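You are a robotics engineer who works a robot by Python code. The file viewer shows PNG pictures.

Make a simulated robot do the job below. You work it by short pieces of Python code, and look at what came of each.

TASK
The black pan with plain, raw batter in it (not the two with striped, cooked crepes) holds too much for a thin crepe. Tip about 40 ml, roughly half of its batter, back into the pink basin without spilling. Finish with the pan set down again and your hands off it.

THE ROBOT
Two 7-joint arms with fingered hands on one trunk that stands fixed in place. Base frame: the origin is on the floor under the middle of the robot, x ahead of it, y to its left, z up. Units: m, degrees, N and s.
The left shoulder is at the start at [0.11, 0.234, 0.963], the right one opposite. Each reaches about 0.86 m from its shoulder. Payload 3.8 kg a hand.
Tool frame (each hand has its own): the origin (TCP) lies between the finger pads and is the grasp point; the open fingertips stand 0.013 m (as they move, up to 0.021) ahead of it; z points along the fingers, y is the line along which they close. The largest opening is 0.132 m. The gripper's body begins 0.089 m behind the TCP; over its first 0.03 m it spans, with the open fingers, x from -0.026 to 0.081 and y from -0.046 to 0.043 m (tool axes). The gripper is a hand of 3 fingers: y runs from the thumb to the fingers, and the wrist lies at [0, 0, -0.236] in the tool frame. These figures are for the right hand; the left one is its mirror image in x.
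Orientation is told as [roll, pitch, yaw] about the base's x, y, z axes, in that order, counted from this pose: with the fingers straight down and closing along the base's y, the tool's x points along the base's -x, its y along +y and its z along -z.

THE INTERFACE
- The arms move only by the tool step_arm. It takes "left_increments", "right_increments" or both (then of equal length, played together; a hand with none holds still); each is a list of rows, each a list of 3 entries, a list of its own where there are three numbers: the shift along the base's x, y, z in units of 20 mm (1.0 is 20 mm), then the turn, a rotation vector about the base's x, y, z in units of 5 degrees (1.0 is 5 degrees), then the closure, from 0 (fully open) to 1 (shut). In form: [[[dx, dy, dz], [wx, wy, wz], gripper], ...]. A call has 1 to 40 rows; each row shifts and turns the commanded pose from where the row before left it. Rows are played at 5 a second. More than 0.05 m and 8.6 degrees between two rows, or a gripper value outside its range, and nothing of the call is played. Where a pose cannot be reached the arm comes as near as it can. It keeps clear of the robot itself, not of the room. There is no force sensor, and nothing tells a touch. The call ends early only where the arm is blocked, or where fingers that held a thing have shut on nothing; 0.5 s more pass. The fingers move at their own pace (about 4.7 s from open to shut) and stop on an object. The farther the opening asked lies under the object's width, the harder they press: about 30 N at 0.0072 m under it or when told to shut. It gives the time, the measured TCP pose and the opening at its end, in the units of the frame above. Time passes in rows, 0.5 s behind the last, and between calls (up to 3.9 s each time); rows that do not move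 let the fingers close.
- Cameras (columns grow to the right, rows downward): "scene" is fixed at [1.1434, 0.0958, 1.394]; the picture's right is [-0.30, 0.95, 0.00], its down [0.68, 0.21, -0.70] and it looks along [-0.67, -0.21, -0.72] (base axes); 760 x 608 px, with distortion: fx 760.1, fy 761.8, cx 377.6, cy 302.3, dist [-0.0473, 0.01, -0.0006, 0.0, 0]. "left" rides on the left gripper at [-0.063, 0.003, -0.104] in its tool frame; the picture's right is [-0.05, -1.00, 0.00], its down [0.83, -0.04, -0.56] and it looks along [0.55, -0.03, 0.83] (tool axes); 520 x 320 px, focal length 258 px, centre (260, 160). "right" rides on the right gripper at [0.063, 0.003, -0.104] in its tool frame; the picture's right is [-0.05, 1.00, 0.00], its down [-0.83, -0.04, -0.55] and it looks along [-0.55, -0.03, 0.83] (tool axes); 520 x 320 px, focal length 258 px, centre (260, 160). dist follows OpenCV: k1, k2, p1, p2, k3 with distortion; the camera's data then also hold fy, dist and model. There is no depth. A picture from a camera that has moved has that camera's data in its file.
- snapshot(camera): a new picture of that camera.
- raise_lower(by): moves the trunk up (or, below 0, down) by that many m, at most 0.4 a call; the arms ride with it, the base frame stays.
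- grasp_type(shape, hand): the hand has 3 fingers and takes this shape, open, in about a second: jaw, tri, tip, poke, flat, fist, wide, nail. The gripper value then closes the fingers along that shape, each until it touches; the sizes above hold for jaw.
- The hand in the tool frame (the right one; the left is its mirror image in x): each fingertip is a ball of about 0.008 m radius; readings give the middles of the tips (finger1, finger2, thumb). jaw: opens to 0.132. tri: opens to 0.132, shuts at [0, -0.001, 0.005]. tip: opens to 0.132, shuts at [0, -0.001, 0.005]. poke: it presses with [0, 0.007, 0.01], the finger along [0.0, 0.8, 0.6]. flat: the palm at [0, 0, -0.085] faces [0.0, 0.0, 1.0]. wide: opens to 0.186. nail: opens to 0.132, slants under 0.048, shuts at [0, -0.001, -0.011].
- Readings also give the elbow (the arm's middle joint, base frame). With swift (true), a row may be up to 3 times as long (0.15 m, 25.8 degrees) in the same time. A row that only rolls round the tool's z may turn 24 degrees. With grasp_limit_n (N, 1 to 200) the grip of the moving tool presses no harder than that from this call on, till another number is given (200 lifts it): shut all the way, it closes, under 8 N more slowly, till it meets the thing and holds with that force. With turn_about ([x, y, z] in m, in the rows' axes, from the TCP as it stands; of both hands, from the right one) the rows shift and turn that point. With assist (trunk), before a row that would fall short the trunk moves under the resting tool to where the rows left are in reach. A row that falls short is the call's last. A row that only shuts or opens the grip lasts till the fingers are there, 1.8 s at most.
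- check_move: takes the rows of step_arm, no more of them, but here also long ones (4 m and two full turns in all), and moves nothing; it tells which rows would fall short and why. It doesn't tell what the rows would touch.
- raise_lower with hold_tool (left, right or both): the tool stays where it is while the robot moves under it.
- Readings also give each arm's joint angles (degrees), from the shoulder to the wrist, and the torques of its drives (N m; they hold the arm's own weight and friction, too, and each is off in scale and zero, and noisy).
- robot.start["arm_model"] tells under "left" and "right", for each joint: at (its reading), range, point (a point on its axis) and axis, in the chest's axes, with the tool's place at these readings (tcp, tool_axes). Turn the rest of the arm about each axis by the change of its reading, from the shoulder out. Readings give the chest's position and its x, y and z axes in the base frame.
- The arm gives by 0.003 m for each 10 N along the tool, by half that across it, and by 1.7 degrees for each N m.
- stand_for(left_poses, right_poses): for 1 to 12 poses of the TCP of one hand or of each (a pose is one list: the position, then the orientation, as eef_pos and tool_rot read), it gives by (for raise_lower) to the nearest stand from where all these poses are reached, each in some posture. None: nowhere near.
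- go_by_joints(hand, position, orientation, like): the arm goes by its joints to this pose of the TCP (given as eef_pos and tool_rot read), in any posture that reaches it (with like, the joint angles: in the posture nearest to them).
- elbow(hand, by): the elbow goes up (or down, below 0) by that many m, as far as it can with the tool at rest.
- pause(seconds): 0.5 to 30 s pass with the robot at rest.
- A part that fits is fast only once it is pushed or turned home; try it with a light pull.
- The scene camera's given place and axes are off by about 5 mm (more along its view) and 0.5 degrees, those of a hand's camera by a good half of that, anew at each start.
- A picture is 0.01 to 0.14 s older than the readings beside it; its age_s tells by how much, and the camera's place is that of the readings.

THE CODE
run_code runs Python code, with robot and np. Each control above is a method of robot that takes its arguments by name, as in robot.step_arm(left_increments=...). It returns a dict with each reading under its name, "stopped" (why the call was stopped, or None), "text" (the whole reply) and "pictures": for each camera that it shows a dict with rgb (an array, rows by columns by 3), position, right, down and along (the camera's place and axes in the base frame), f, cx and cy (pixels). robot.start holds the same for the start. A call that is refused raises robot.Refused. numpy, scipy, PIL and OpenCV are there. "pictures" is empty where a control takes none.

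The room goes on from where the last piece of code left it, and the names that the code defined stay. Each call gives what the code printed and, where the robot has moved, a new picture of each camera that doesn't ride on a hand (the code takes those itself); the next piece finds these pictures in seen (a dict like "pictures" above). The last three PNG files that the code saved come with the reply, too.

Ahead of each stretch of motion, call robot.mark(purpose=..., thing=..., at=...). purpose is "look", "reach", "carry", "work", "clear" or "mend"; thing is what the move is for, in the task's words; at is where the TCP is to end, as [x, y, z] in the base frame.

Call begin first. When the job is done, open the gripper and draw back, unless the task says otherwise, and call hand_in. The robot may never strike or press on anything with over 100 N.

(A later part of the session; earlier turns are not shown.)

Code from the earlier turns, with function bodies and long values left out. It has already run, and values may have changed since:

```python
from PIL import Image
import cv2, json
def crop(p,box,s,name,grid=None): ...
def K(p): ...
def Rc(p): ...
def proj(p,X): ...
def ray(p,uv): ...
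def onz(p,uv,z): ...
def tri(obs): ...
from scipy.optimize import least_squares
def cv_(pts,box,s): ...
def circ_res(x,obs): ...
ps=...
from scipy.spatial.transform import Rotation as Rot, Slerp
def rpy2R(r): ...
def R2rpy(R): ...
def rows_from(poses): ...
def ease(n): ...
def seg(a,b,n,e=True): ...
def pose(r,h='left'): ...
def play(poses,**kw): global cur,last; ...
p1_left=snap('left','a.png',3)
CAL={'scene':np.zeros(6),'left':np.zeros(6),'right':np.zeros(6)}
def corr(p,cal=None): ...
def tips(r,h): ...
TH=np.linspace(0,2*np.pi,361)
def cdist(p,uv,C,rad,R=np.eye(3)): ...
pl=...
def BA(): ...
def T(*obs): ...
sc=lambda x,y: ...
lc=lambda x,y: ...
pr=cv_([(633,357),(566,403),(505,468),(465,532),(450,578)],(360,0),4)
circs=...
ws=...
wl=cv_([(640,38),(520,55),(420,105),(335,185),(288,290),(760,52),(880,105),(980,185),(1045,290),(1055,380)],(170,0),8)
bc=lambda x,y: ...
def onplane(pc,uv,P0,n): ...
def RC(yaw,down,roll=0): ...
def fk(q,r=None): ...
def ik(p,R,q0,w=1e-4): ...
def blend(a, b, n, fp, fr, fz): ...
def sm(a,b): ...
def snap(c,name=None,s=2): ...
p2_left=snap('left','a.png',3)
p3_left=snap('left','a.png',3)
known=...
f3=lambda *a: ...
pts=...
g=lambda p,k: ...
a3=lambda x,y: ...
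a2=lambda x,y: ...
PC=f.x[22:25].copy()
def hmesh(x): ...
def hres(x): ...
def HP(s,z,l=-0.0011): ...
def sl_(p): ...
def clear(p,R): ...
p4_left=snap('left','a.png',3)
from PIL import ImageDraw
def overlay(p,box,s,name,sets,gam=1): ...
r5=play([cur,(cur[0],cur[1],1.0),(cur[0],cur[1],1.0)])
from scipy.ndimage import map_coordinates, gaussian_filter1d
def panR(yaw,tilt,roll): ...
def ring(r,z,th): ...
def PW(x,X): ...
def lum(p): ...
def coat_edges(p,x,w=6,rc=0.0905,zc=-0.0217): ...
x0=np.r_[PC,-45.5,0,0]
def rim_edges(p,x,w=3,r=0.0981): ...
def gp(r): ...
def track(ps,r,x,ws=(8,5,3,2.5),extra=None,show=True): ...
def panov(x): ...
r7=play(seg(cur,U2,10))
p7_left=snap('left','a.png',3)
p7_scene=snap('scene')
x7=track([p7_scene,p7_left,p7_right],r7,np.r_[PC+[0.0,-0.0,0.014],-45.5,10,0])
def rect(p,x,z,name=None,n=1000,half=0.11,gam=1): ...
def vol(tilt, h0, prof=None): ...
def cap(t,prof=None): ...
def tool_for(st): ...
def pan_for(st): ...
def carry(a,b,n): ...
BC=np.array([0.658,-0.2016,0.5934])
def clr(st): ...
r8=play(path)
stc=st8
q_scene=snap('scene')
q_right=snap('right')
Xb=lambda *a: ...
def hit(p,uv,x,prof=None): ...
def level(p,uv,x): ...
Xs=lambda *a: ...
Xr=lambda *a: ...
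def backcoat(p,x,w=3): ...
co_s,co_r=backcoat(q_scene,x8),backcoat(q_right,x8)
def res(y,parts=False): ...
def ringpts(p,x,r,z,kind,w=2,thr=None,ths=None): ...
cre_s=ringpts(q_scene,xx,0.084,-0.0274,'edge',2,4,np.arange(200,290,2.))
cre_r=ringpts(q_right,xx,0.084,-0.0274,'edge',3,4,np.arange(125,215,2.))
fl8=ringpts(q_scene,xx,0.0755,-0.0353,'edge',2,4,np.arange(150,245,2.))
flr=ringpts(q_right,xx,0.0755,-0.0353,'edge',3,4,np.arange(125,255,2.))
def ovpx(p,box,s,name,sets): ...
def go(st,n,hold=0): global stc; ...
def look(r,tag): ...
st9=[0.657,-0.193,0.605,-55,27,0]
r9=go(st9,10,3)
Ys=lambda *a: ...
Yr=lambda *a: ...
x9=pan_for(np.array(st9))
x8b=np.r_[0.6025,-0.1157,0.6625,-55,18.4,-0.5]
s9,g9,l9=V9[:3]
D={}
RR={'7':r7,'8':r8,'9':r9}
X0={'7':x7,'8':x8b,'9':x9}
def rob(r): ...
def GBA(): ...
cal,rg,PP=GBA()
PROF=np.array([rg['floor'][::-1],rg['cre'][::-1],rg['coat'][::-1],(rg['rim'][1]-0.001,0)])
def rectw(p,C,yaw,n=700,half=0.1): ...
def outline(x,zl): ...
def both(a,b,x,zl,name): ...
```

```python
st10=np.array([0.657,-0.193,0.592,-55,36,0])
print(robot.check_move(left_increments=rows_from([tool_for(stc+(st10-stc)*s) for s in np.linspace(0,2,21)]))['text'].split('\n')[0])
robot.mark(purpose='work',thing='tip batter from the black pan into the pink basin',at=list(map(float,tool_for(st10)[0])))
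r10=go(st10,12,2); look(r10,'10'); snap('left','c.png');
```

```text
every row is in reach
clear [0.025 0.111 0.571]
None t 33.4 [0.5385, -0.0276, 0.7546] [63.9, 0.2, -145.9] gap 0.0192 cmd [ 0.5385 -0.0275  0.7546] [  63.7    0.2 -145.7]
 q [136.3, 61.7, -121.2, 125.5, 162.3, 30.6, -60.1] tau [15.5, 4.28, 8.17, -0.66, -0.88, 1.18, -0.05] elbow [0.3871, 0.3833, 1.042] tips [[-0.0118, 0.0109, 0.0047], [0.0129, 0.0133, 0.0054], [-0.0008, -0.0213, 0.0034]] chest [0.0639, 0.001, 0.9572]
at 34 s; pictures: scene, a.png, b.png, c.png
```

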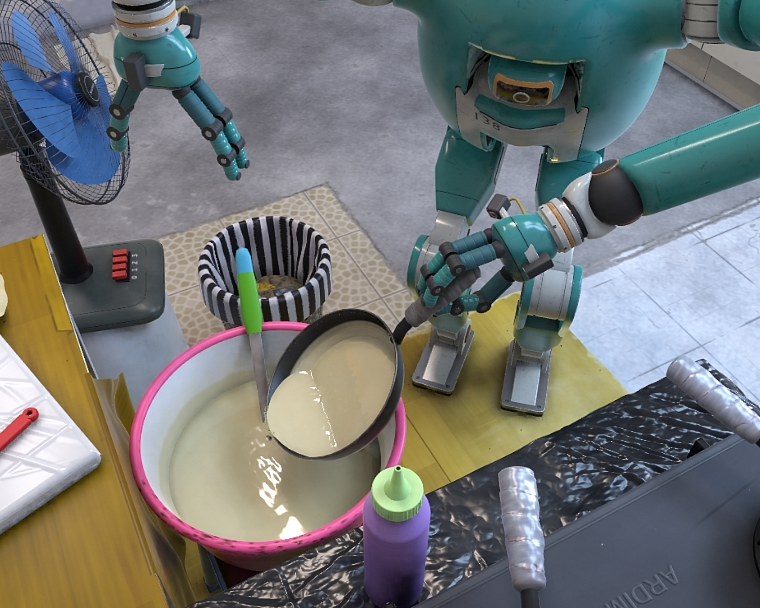

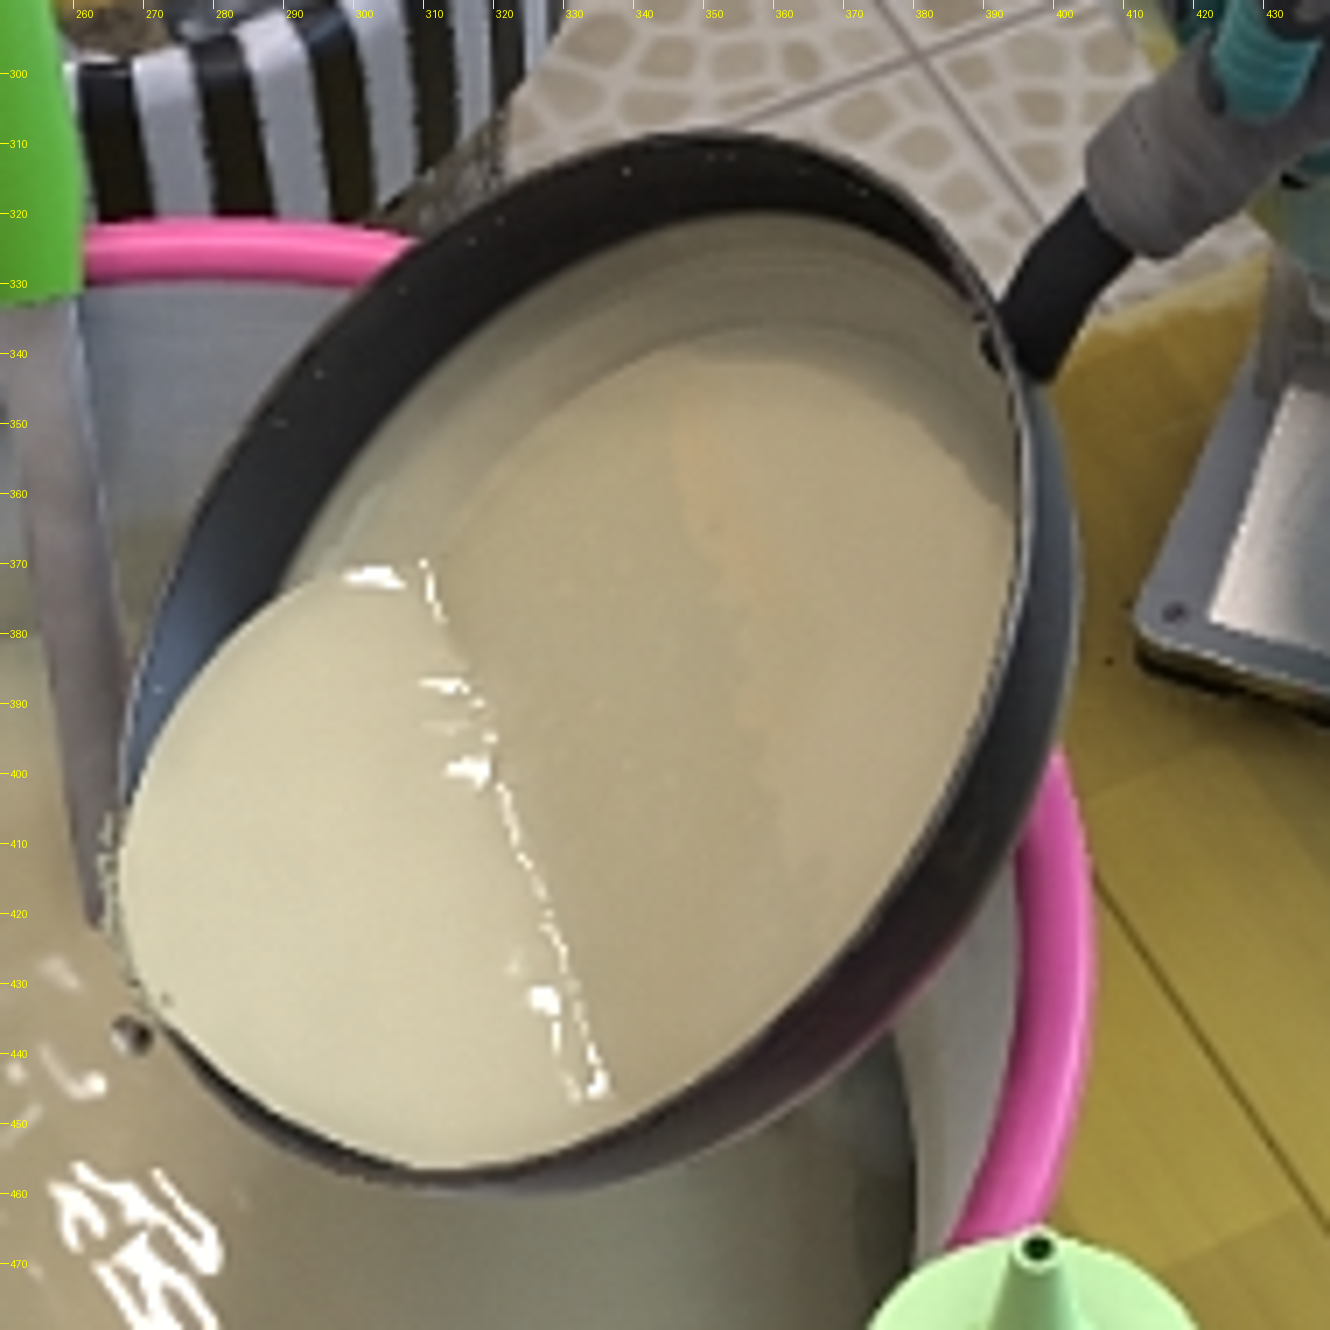

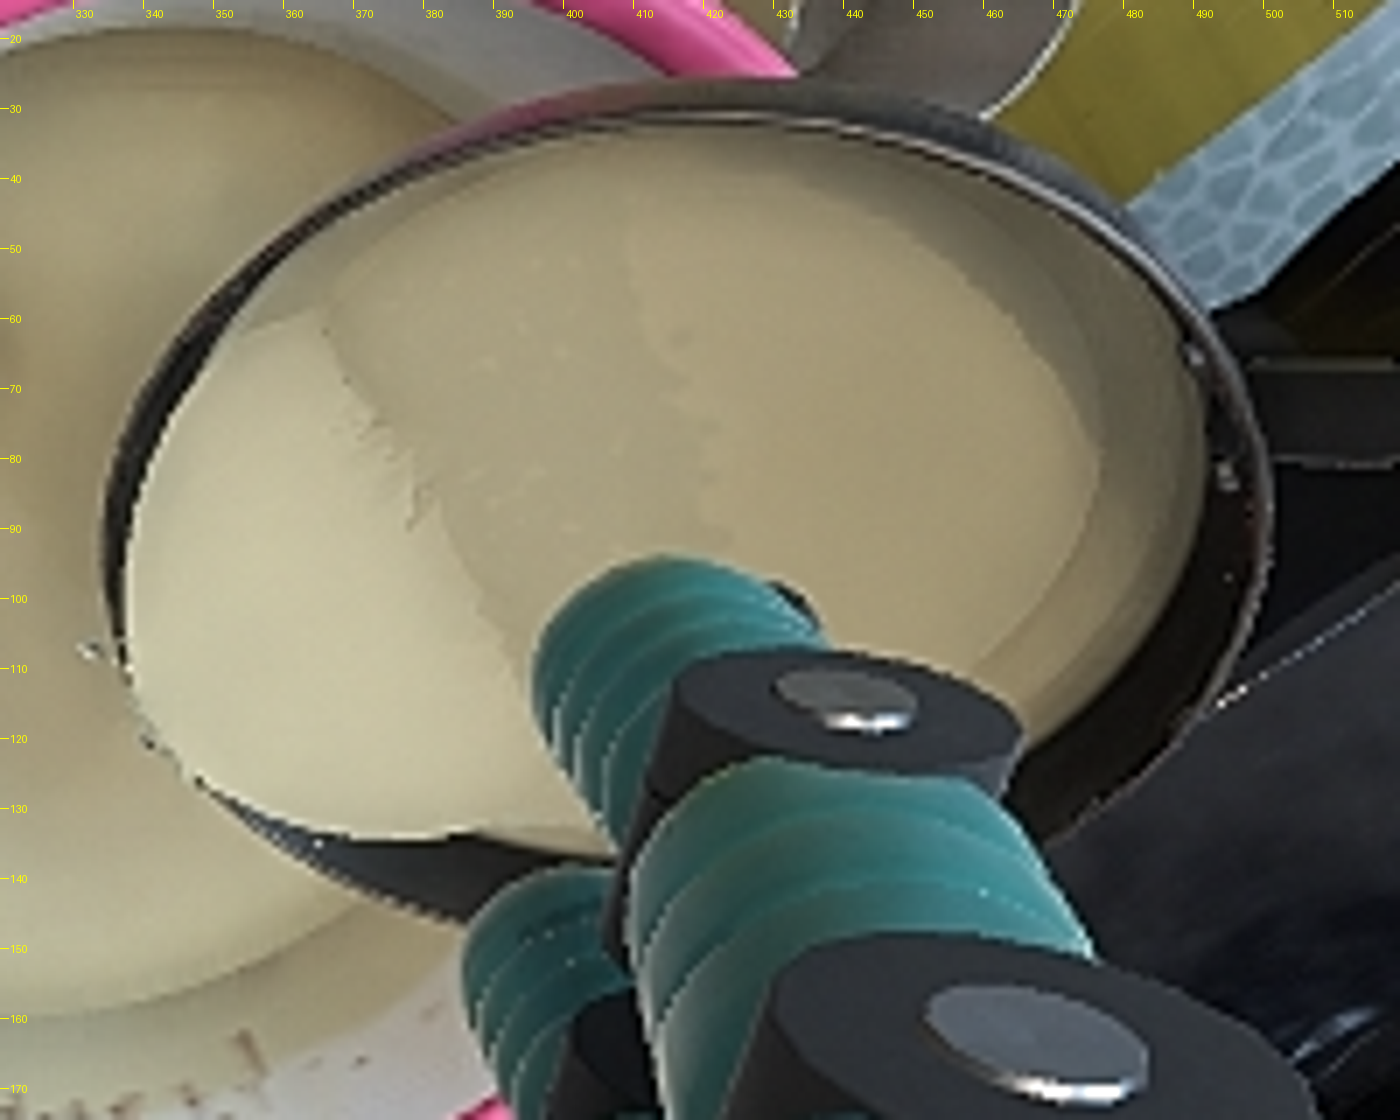

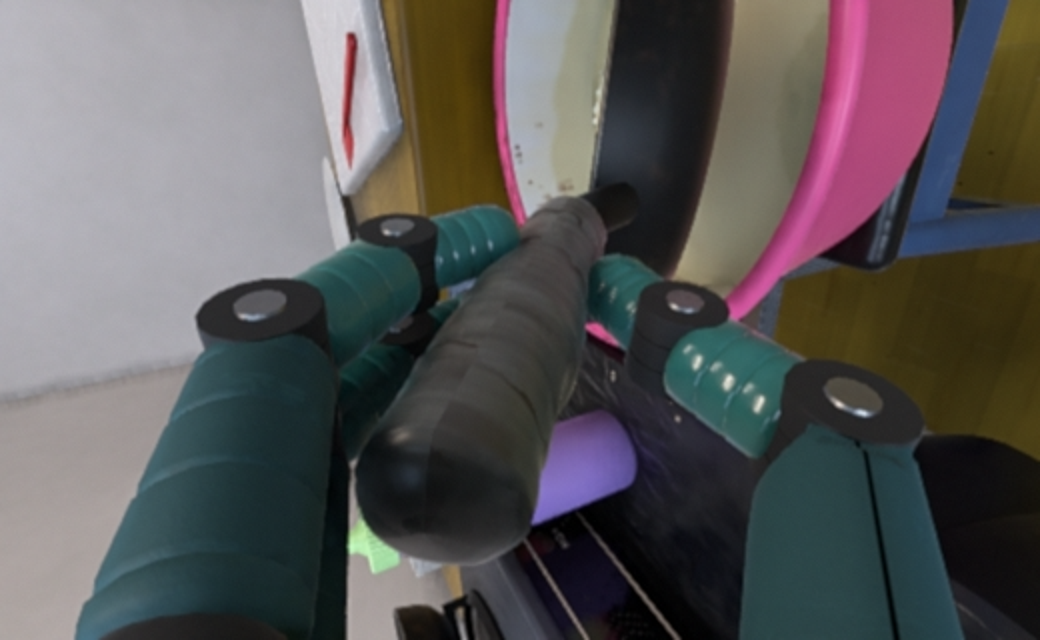

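```python
G0=(gp(r5)-PP['0'][:3])@panR(-45.5,0,0)+[-0.003,0,0]
def trk(V,x,man=None):
    a,b,c,r,_=V; x=np.array(x,float)
    for w in (5,3,2):
        E=[]
        for p in (a,b):
            E+=[(corr(p),backcoat(p,x,w),'coat'),(corr(p),ringpts(p,x,rg['rim'][1],0,'ridge',min(w,3),12,np.arange(0,360,4.)),'rim')]
        for p,uv,k in (man or []): E.append((corr(p),uv,k))
        def res(x):
            R=panR(*x[3:]); o=[((gp(r)-x[:3])@R-G0)/[0.003,0.0005,0.001]]
            for pc,uv,k in E:
                if len(uv): o.append(cdist(pc,uv,x[:3]+rg[k][0]*R[:,2],rg[k][1],R)/0.7)
            return np.concatenate(o)
        ft=least_squares(res,x,x_scale=[.001]*3+[1]*3,loss='soft_l1'); x=ft.x
    print('pan',x.round(4),'med',np.median(abs(ft.fun)).round(2),'grip',((gp(r)-x[:3])@panR(*x[3:])).round(4),'cap',cap(x[4]).round(1) if x[4]>5 else '','lip z',PW(x,[PROF[-1,0],0,0])[0].round(4))
    return x
s10,g10,l10=V10[:3]
x10=trk(V10,pan_for(st10),[(s10,Ys((122,760),(160,590),(245,420),(360,280),(490,185),(620,137),(730,130),(860,172),(960,270),(1015,390),(1027,520),(995,690),(920,860),(810,1000),(680,1100),(530,1160),(400,1168),(280,1128),(190,1055)),'rim'),
  (g10,Yr((103,530),(125,420),(200,310),(320,210),(470,145),(620,120),(760,119),(900,143),(1040,195),(1160,280),(1240,390),(1267,510),(1245,630),(1170,740),(1080,820),(450,918),(330,875),(230,810)),'rim')])
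level(s10,Ys((128,810),(165,720),(220,645),(280,595),(340,570),(435,610),(480,720),(515,830),(555,950),(590,1070)),x10)
level(g10,Yr((330,335),(385,440),(435,520),(490,625),(250,815),(340,835),(450,835)),x10)
zl=PW(x10,[PROF[-1,0],0,0])[0,2]
both(s10,g10,x10,zl,'a.png')
a,b=snap('scene'),snap('right'); both(a,b,x10,zl,'b.png')
```

```text
pan [  0.6109  -0.1361   0.6487 -56.9851  34.6776  -0.2664] med 0.39 grip [-0.1627 -0.0017  0.009 ] cap 60.9 lip z [ 0.6543 -0.2029  0.5936]
   [ 0.0942 -0.0219 -0.0005] 0.5947 69.2
   [ 0.0859 -0.0403 -0.0066] 0.5945 67.6
   [ 0.0751 -0.0546 -0.0139] 0.5947 69.1
   [ 0.0644 -0.0634 -0.0217] 0.5944 66.9
   [ 0.0544 -0.066  -0.0284] 0.5946 68.2
   [ 0.042  -0.0521 -0.0374] 0.5942 65.2
   [ 0.0392 -0.0236 -0.0374] 0.5957 76.1
   [ 0.0385  0.0025 -0.0374] 0.596 78.4
   [ 0.0374  0.0302 -0.0374] 0.5965 82.4
   [ 0.0372  0.0563 -0.0374] 0.5965 82.1
   [ 0.0397 -0.0577 -0.0374] 0.5955 74.6
   [ 0.0389 -0.03   -0.0374] 0.5958 77.3
   [ 0.0367 -0.0072 -0.0374] 0.597 86.5
   [ 0.0357  0.0236 -0.0374] 0.5974 89.9
   [ 0.0896  0.0365 -0.0004] 0.5972 88.2
   [ 0.0767  0.0547 -0.0091] 0.5973 88.8
   [ 0.0581  0.0698 -0.0205] 0.5985 98.4
at 34 s; pictures: a.png, b.png
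```

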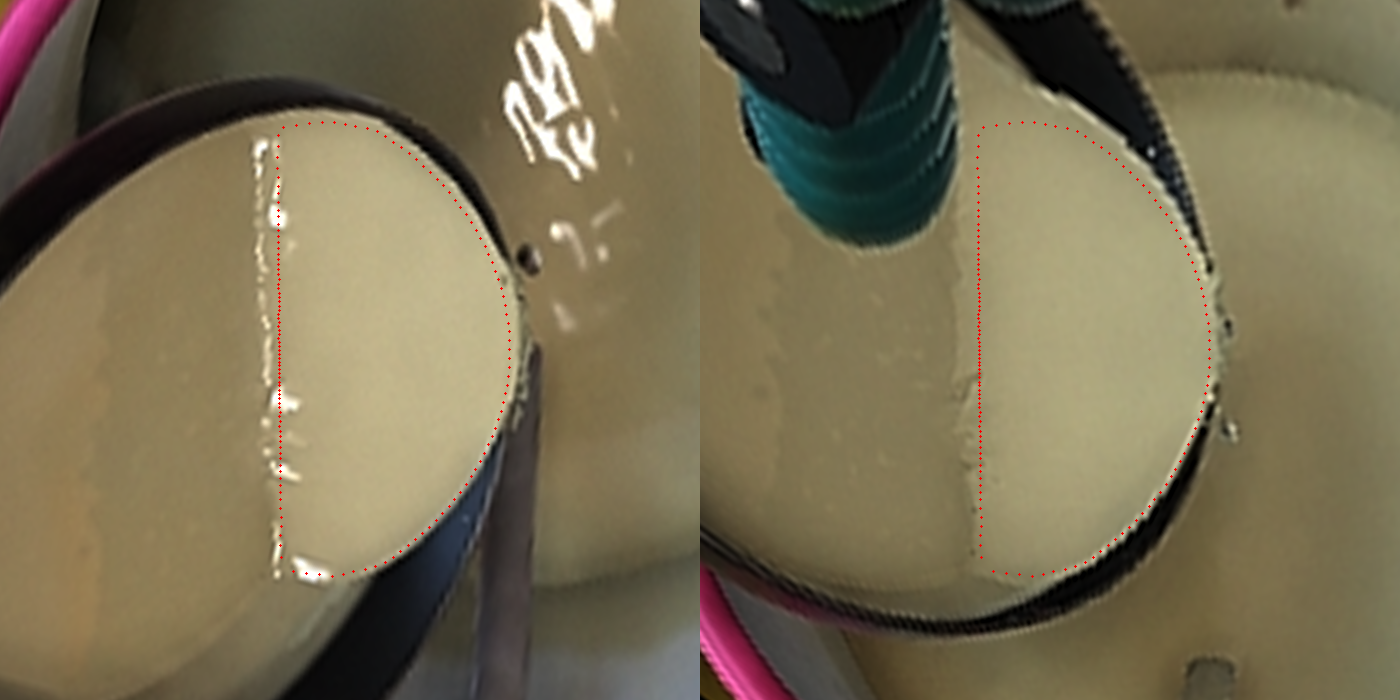

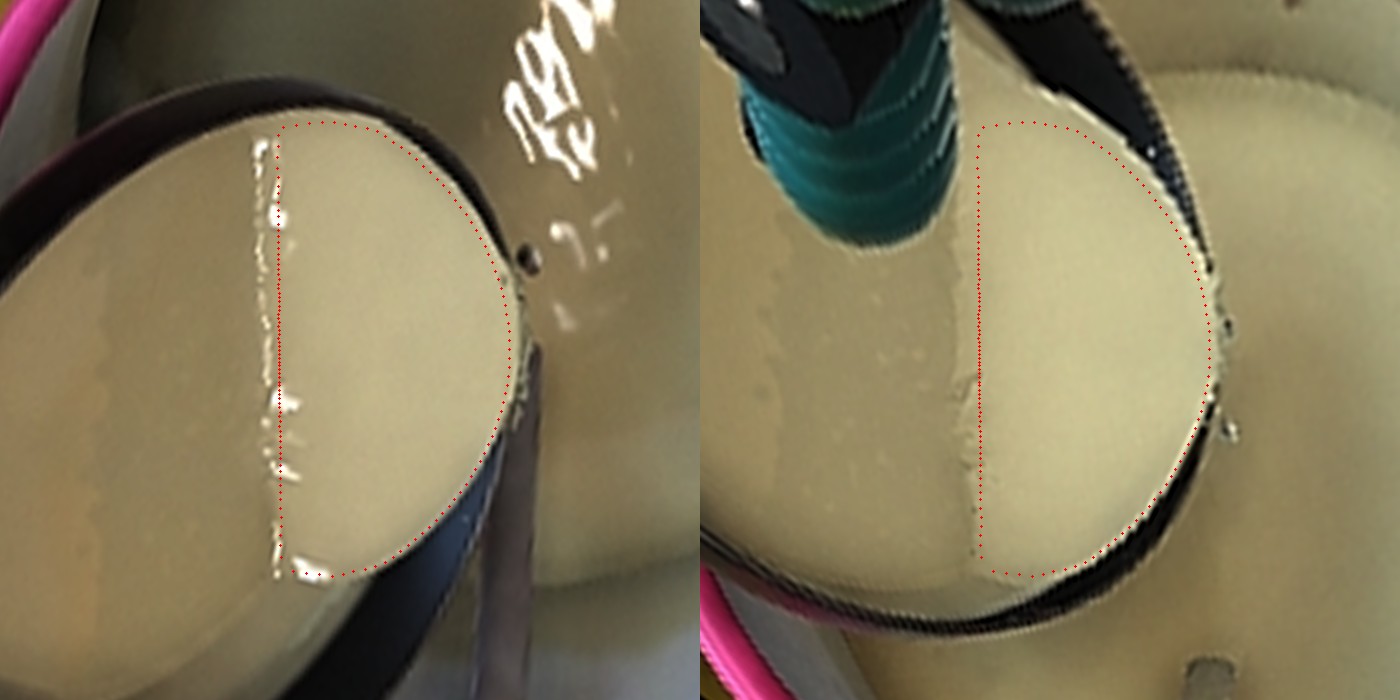

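```python
_rr=np.r_[np.linspace(0,PROF[0,0],300),np.interp(np.linspace(PROF[0,1],0,200),PROF[:,1],PROF[:,0])]
def samp(p,x,X):
    q=proj(corr(p),PW(x,X)); return np.array([map_coordinates(p['rgb'][...,c].astype(float),[q[:,1],q[:,0]],order=1,mode='nearest') for c in range(3)]).T
def poolpts(a,b,x):
    Wl=[];Fl=[]
    z=np.linspace(-0.026,0.002,113); r=np.interp(z,PROF[:,1],PROF[:,0])
    for p,ths in ((a,np.arange(-56,-18,2.)),(b,np.arange(24,56,2.))):
        for t in np.radians(ths):
            X=np.c_[r*np.cos(t),r*np.sin(t),z]; v=samp(p,x,X)[:,0]; d=-gaussian_filter1d(v,4,order=1); k=np.argmax(d)
            if -0.019<z[k]<-0.003 and d[k]>2: Wl.append(X[k])
    xs=np.linspace(0.0,0.07,281)
    for y in np.arange(-0.04,0.035,0.003):
        X=np.c_[xs,np.full(281,y),np.full(281,PROF[0,1])]; c=np.mean([samp(b,x,X+[0,dy,0]) for dy in (-.0015,0,.0015)],0); d=gaussian_filter1d(c.mean(1),5,order=1)
        bad=np.convolve((c[:,1]-c[:,0]>12)|(c[:,0]<110),np.ones(41),'same')>0; d[bad]=0; k=np.argmax(d)
        if d[k]>0.5 and not bad[max(0,k-3):k+4].any(): Fl.append(X[k])
    return np.array(Wl),np.array(Fl)
def measure(a,b,x):
    Wl,Fl=poolpts(a,b,x); n=panR(*x[3:])[2,2]; t=np.degrees(np.arccos(n)); zl=PW(x,ring(PROF[-1,0],0,TH))[:,2].min()
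    grp=[Wl[Wl[:,1]<0],Wl[Wl[:,1]>0],Fl]; P=np.vstack(grp); w=np.concatenate([np.full(len(k),1/np.sqrt(max(len(k),1))) for k in grp])
    c=np.linalg.lstsq(np.c_[P[:,:2],np.ones(len(P))]*w[:,None],P[:,2]*w,rcond=None)[0]; tp=np.degrees(np.arctan(np.hypot(*c[:2])))
    h=[np.median(PW(x,k)[:,2])-zl for k in grp]; hm=(h[0]+h[1])/4+h[2]/2
    print('n',[len(k) for k in grp],'head mm',np.round(np.array(h)*1000,1),'plane tilt',tp.round(1),'skew',np.degrees(np.arctan2(c[1],c[0])).round(1),'V plane',vol(tp,c[2]).round(1),'V level',vol(t,(zl+hm-x[2])/n).round(1))
measure(q_scene,q_right,PP['8']); measure(s9,g9,PP['9']); measure(s10,g10,x10); measure(a,b,x10)
```

```text
n [15, 5, 17] head mm [ -6.9 -10.   -9.2] plane tilt 19.7 skew -7.2 V plane 89.6 V level 92.5
n [16, 8, 23] head mm [ 0.7 -4.5 -3.4] plane tilt 28.7 skew -5.9 V plane 83.8 V level 82.9
n [11, 12, 25] head mm [0.7 4.2 3.8] plane tilt 32.4 skew 4.1 V plane 82.4 V level 84.0
n [11, 12, 25] head mm [0.8 4.2 3.8] plane tilt 32.4 skew 4.1 V plane 82.5 V level 84.3
at 34 s; pictures: none, as the robot has not moved
```

```python
def pred(xprev,rprev,r):
    p0,Ra=pose(rprev); p1,Rb=pose(r); D_=Rb@Ra.T; e=Rot.from_matrix(D_@panR(*xprev[3:])).as_euler('xyz',degrees=True)
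    return np.r_[p1+D_@(xprev[:3]-p0),e[::-1]]
st11=np.array([0.657,-0.193,0.589,-55,40,0])
robot.mark(purpose='work',thing='tip batter from the black pan into the pink basin',at=list(map(float,tool_for(st11)[0])))
r11=go(st11,8,3); look(r11,'11')
x11=trk(V11,pred(x10,r10,r11)); print(pred(x10,r10,r11)); measure(V11[0],V11[1],x11)
both(V11[0],V11[1],x11,PW(x11,[PROF[-1,0],0,0])[0,2],'c.png')
```

```text
clear [0.03  0.111 0.571]
None t 36.4 [0.5459, -0.0376, 0.7657] [59.8, 0.0, -145.6] gap 0.0191 cmd [ 0.5453 -0.0372  0.7654] [  59.7    0.2 -145.7]
 q [146.5, 55.6, -129.4, 123.0, 164.5, 28.4, -51.8] tau [15.06, 4.09, 7.38, -2.64, -0.81, 1.32, -0.02] elbow [0.3874, 0.3442, 1.0925] tips [[-0.0121, 0.0114, 0.0039], [0.0129, 0.0133, 0.0054], [-0.0008, -0.0213, 0.0034]] chest [0.0626, -0.001, 0.9614]
pan [  0.6155  -0.1399   0.6513 -56.502   37.5657  -0.0388] med 0.3 grip [-0.1632 -0.0017  0.0113] cap 49.0 lip z [ 0.6578 -0.2039  0.5923]
[  0.61412727  -0.13940846   0.65069811 -56.89059703  38.77263036  -0.62177913]
n [7, 6, 25] head mm [-1.4 -1.4  3. ] plane tilt 30.5 skew -1.1 V plane 52.2 V level 53.9
at 37 s; pictures: scene, a.png, b.png, c.png
```

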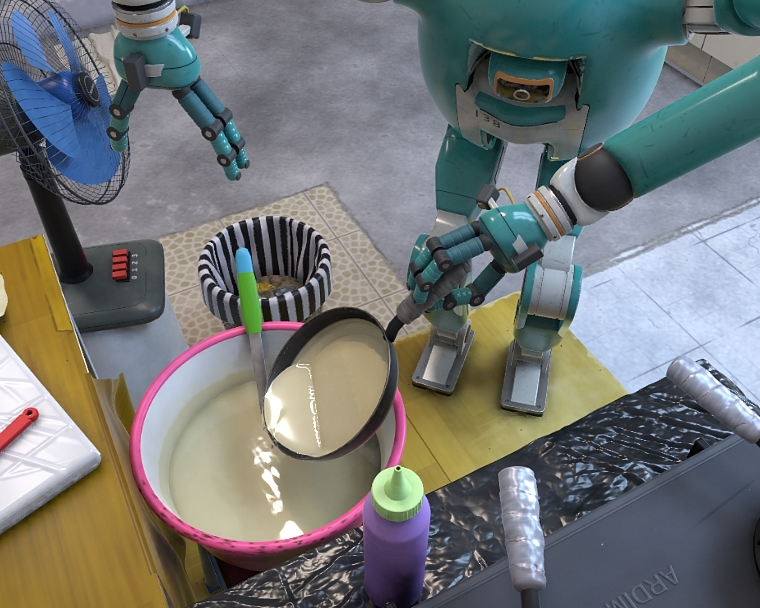

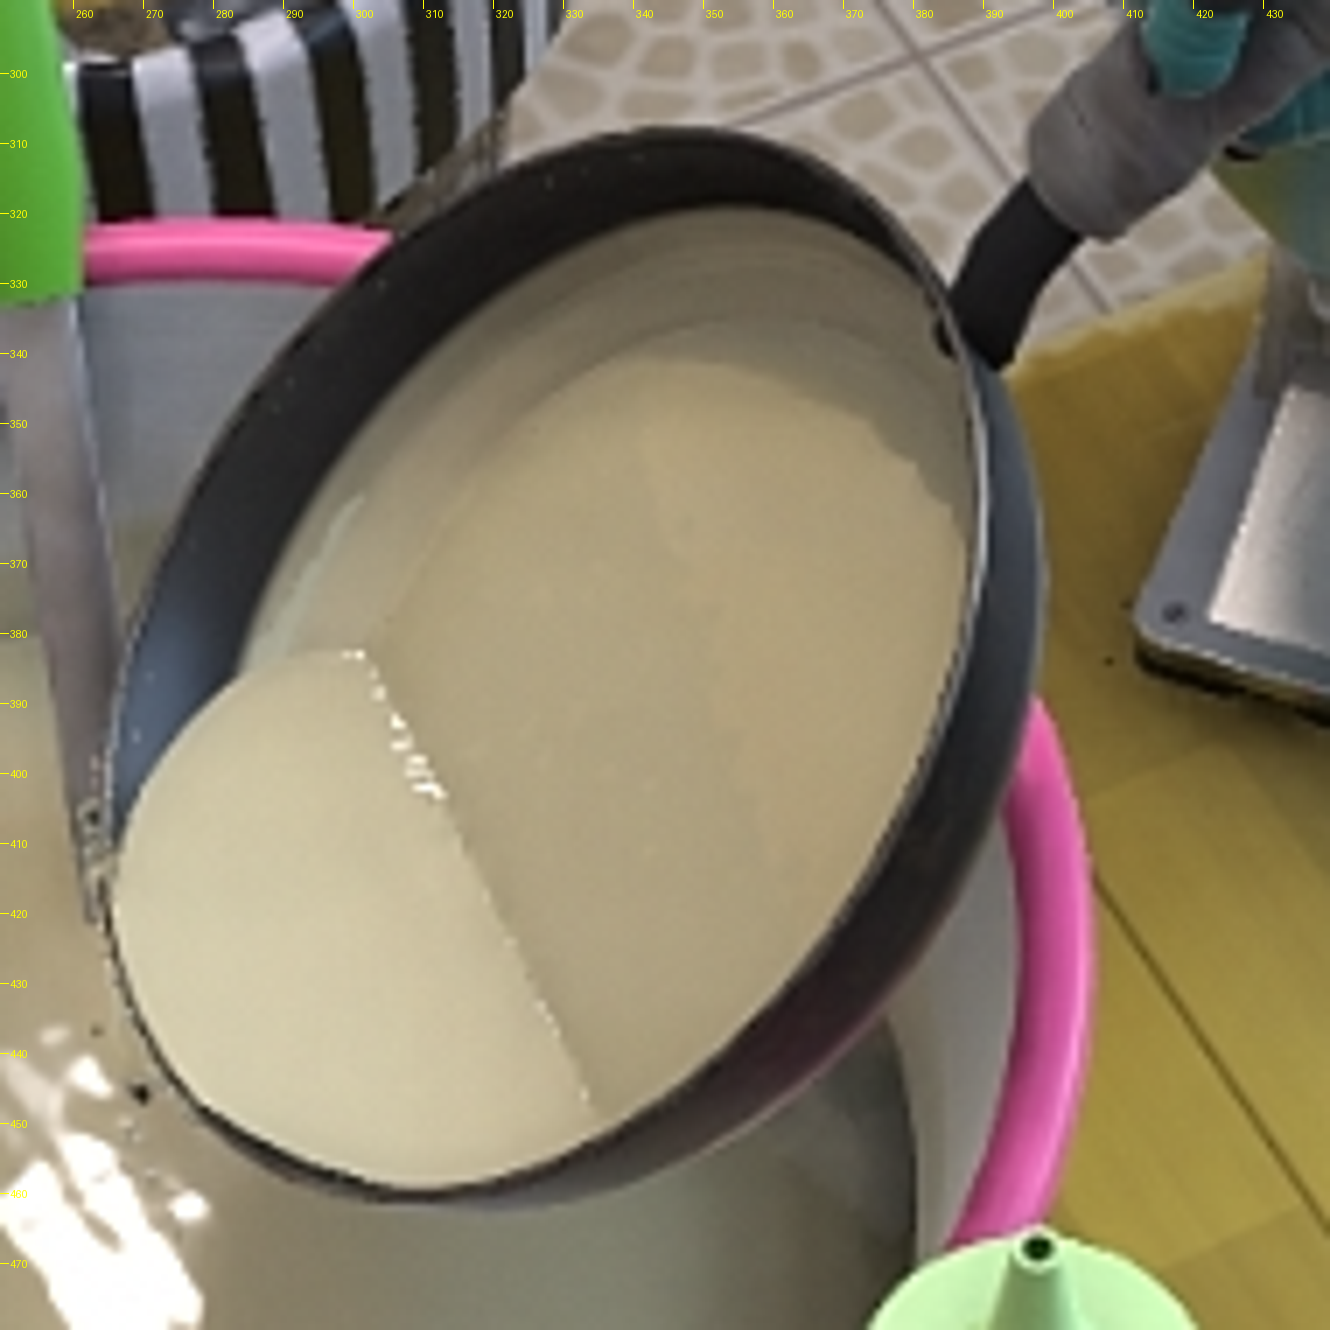

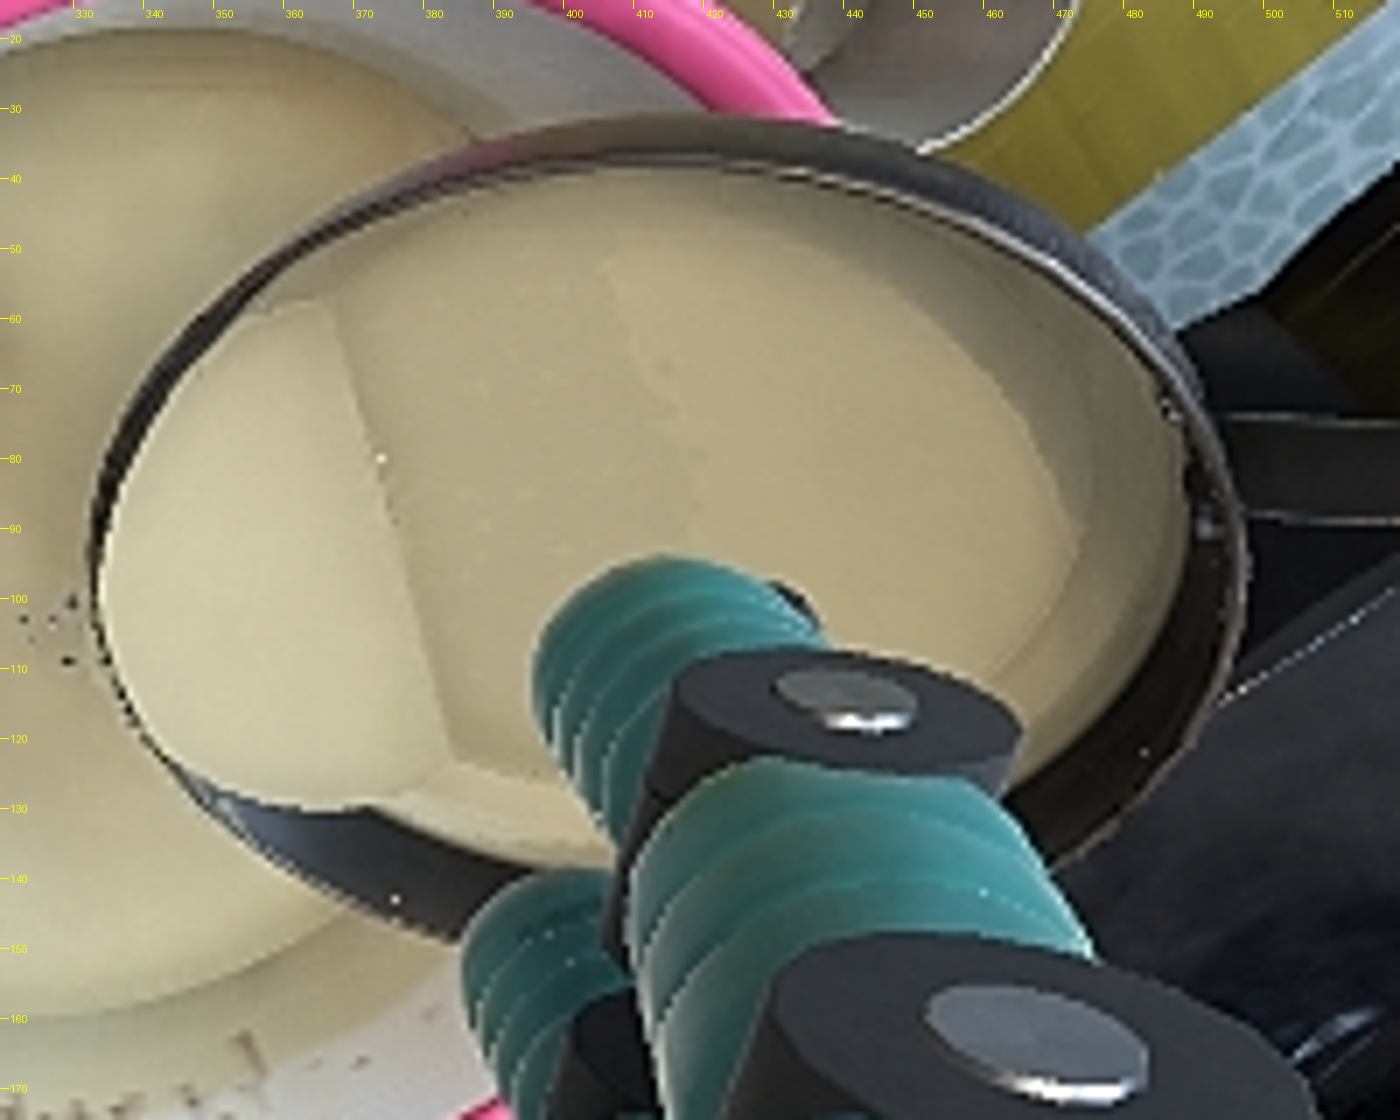

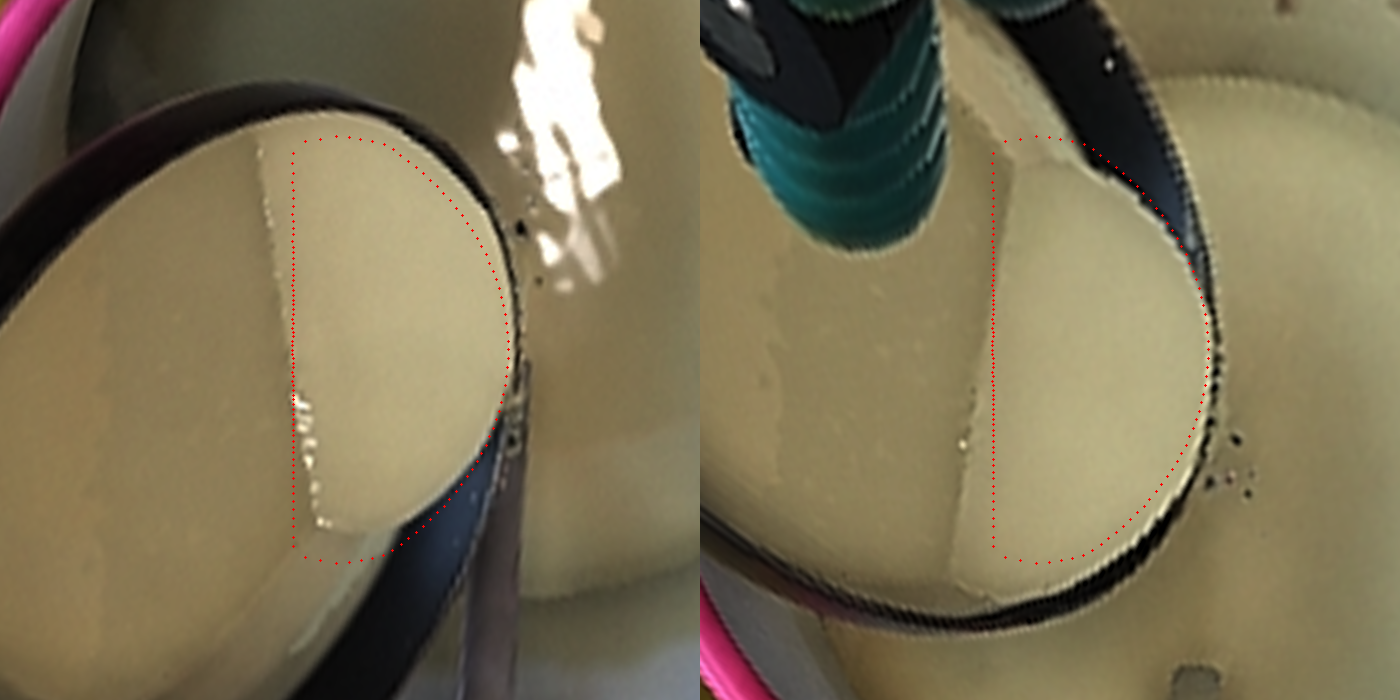

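```python
def flooredge(p,x,ys=np.arange(-0.04,0.041,0.003)):
    xs=np.linspace(0.0,0.072,289); Fl=[]
    for y in ys:
        X=np.c_[xs,np.full(289,y),np.full(289,PROF[0,1])]; c=np.mean([samp(p,x,X+[0,dy,0]) for dy in (-.0015,0,.0015)],0); d=gaussian_filter1d(np.minimum(c.mean(1),205),5,order=1)
        bad=np.convolve((c[:,1]-c[:,0]>12)|(c[:,0]<110),np.ones(41),'same')>0; bad|=np.hypot(X[:,0],X[:,1])>0.074; d[bad]=0; k=np.argmax(d)
        if d[k]>0.4 and not bad[max(0,k-3):k+4].any(): Fl.append(X[k])
    Fl=np.array(Fl); c=least_squares(lambda c:(c[0]+c[1]*Fl[:,1]-Fl[:,0])*2000,[np.median(Fl[:,0]),0],loss='cauchy').x
    t=x[4]; return round(c[0]*1000,1),round(float(np.degrees(np.arctan(c[1]))),1),round(float(vol(t,PROF[0,1]-c[0]*np.tan(np.radians(t)))),1)
for n,a,b,x in [('8',q_scene,q_right,PP['8']),('9',s9,g9,PP['9']),('10',s10,g10,x10),('11',V11[0],V11[1],x11)]:
    print(n,flooredge(a,x),flooredge(b,x))
r12=robot.pause(seconds=1.0); print(r12['t'],r12['left_eef_pos'],r12['left_tool_rot'],r12['left_joint angles'],r12['chest position'])
look(r12,'12'); x12=trk(V12,pred(x11,r11,r12)); measure(V12[0],V12[1],x12); print(flooredge(V12[0],x12),flooredge(V12[1],x12))
both(V12[0],V12[1],x12,PW(x12,[PROF[-1,0],0,0])[0,2],'c.png')
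```

```text
8 (np.float64(16.2), 13.8, 84.7) (np.float64(16.3), 7.0, 84.5)
9 (np.float64(30.5), 7.1, 78.1) (np.float64(32.7), 5.3, 70.0)
10 (np.float64(37.2), -4.1, 84.1) (np.float64(36.2), -4.2, 88.4)
11 (np.float64(46.3), -9.2, 55.8) (np.float64(45.2), 9.9, 60.2)
38.5 [0.5461, -0.0374, 0.7657] [59.8, 0.1, -145.6] [146.5, 55.6, -129.4, 123.0, 164.5, 28.4, -51.8] [0.0627, -0.0009, 0.9614]
pan [  0.6157  -0.1407   0.6525 -56.7785  37.5522  -0.4153] med 0.39 grip [-0.1627 -0.0017  0.0097] cap 49.1 lip z [ 0.6577 -0.2049  0.5935]
n [10, 12, 26] head mm [1.3 4.5 2.1] plane tilt 38.2 skew 3.7 V plane 65.8 V level 65.3
(np.float64(44.7), -3.8, 62.2) (np.float64(44.7), -3.7, 62.4)
at 39 s; pictures: scene, a.png, b.png, c.png
```

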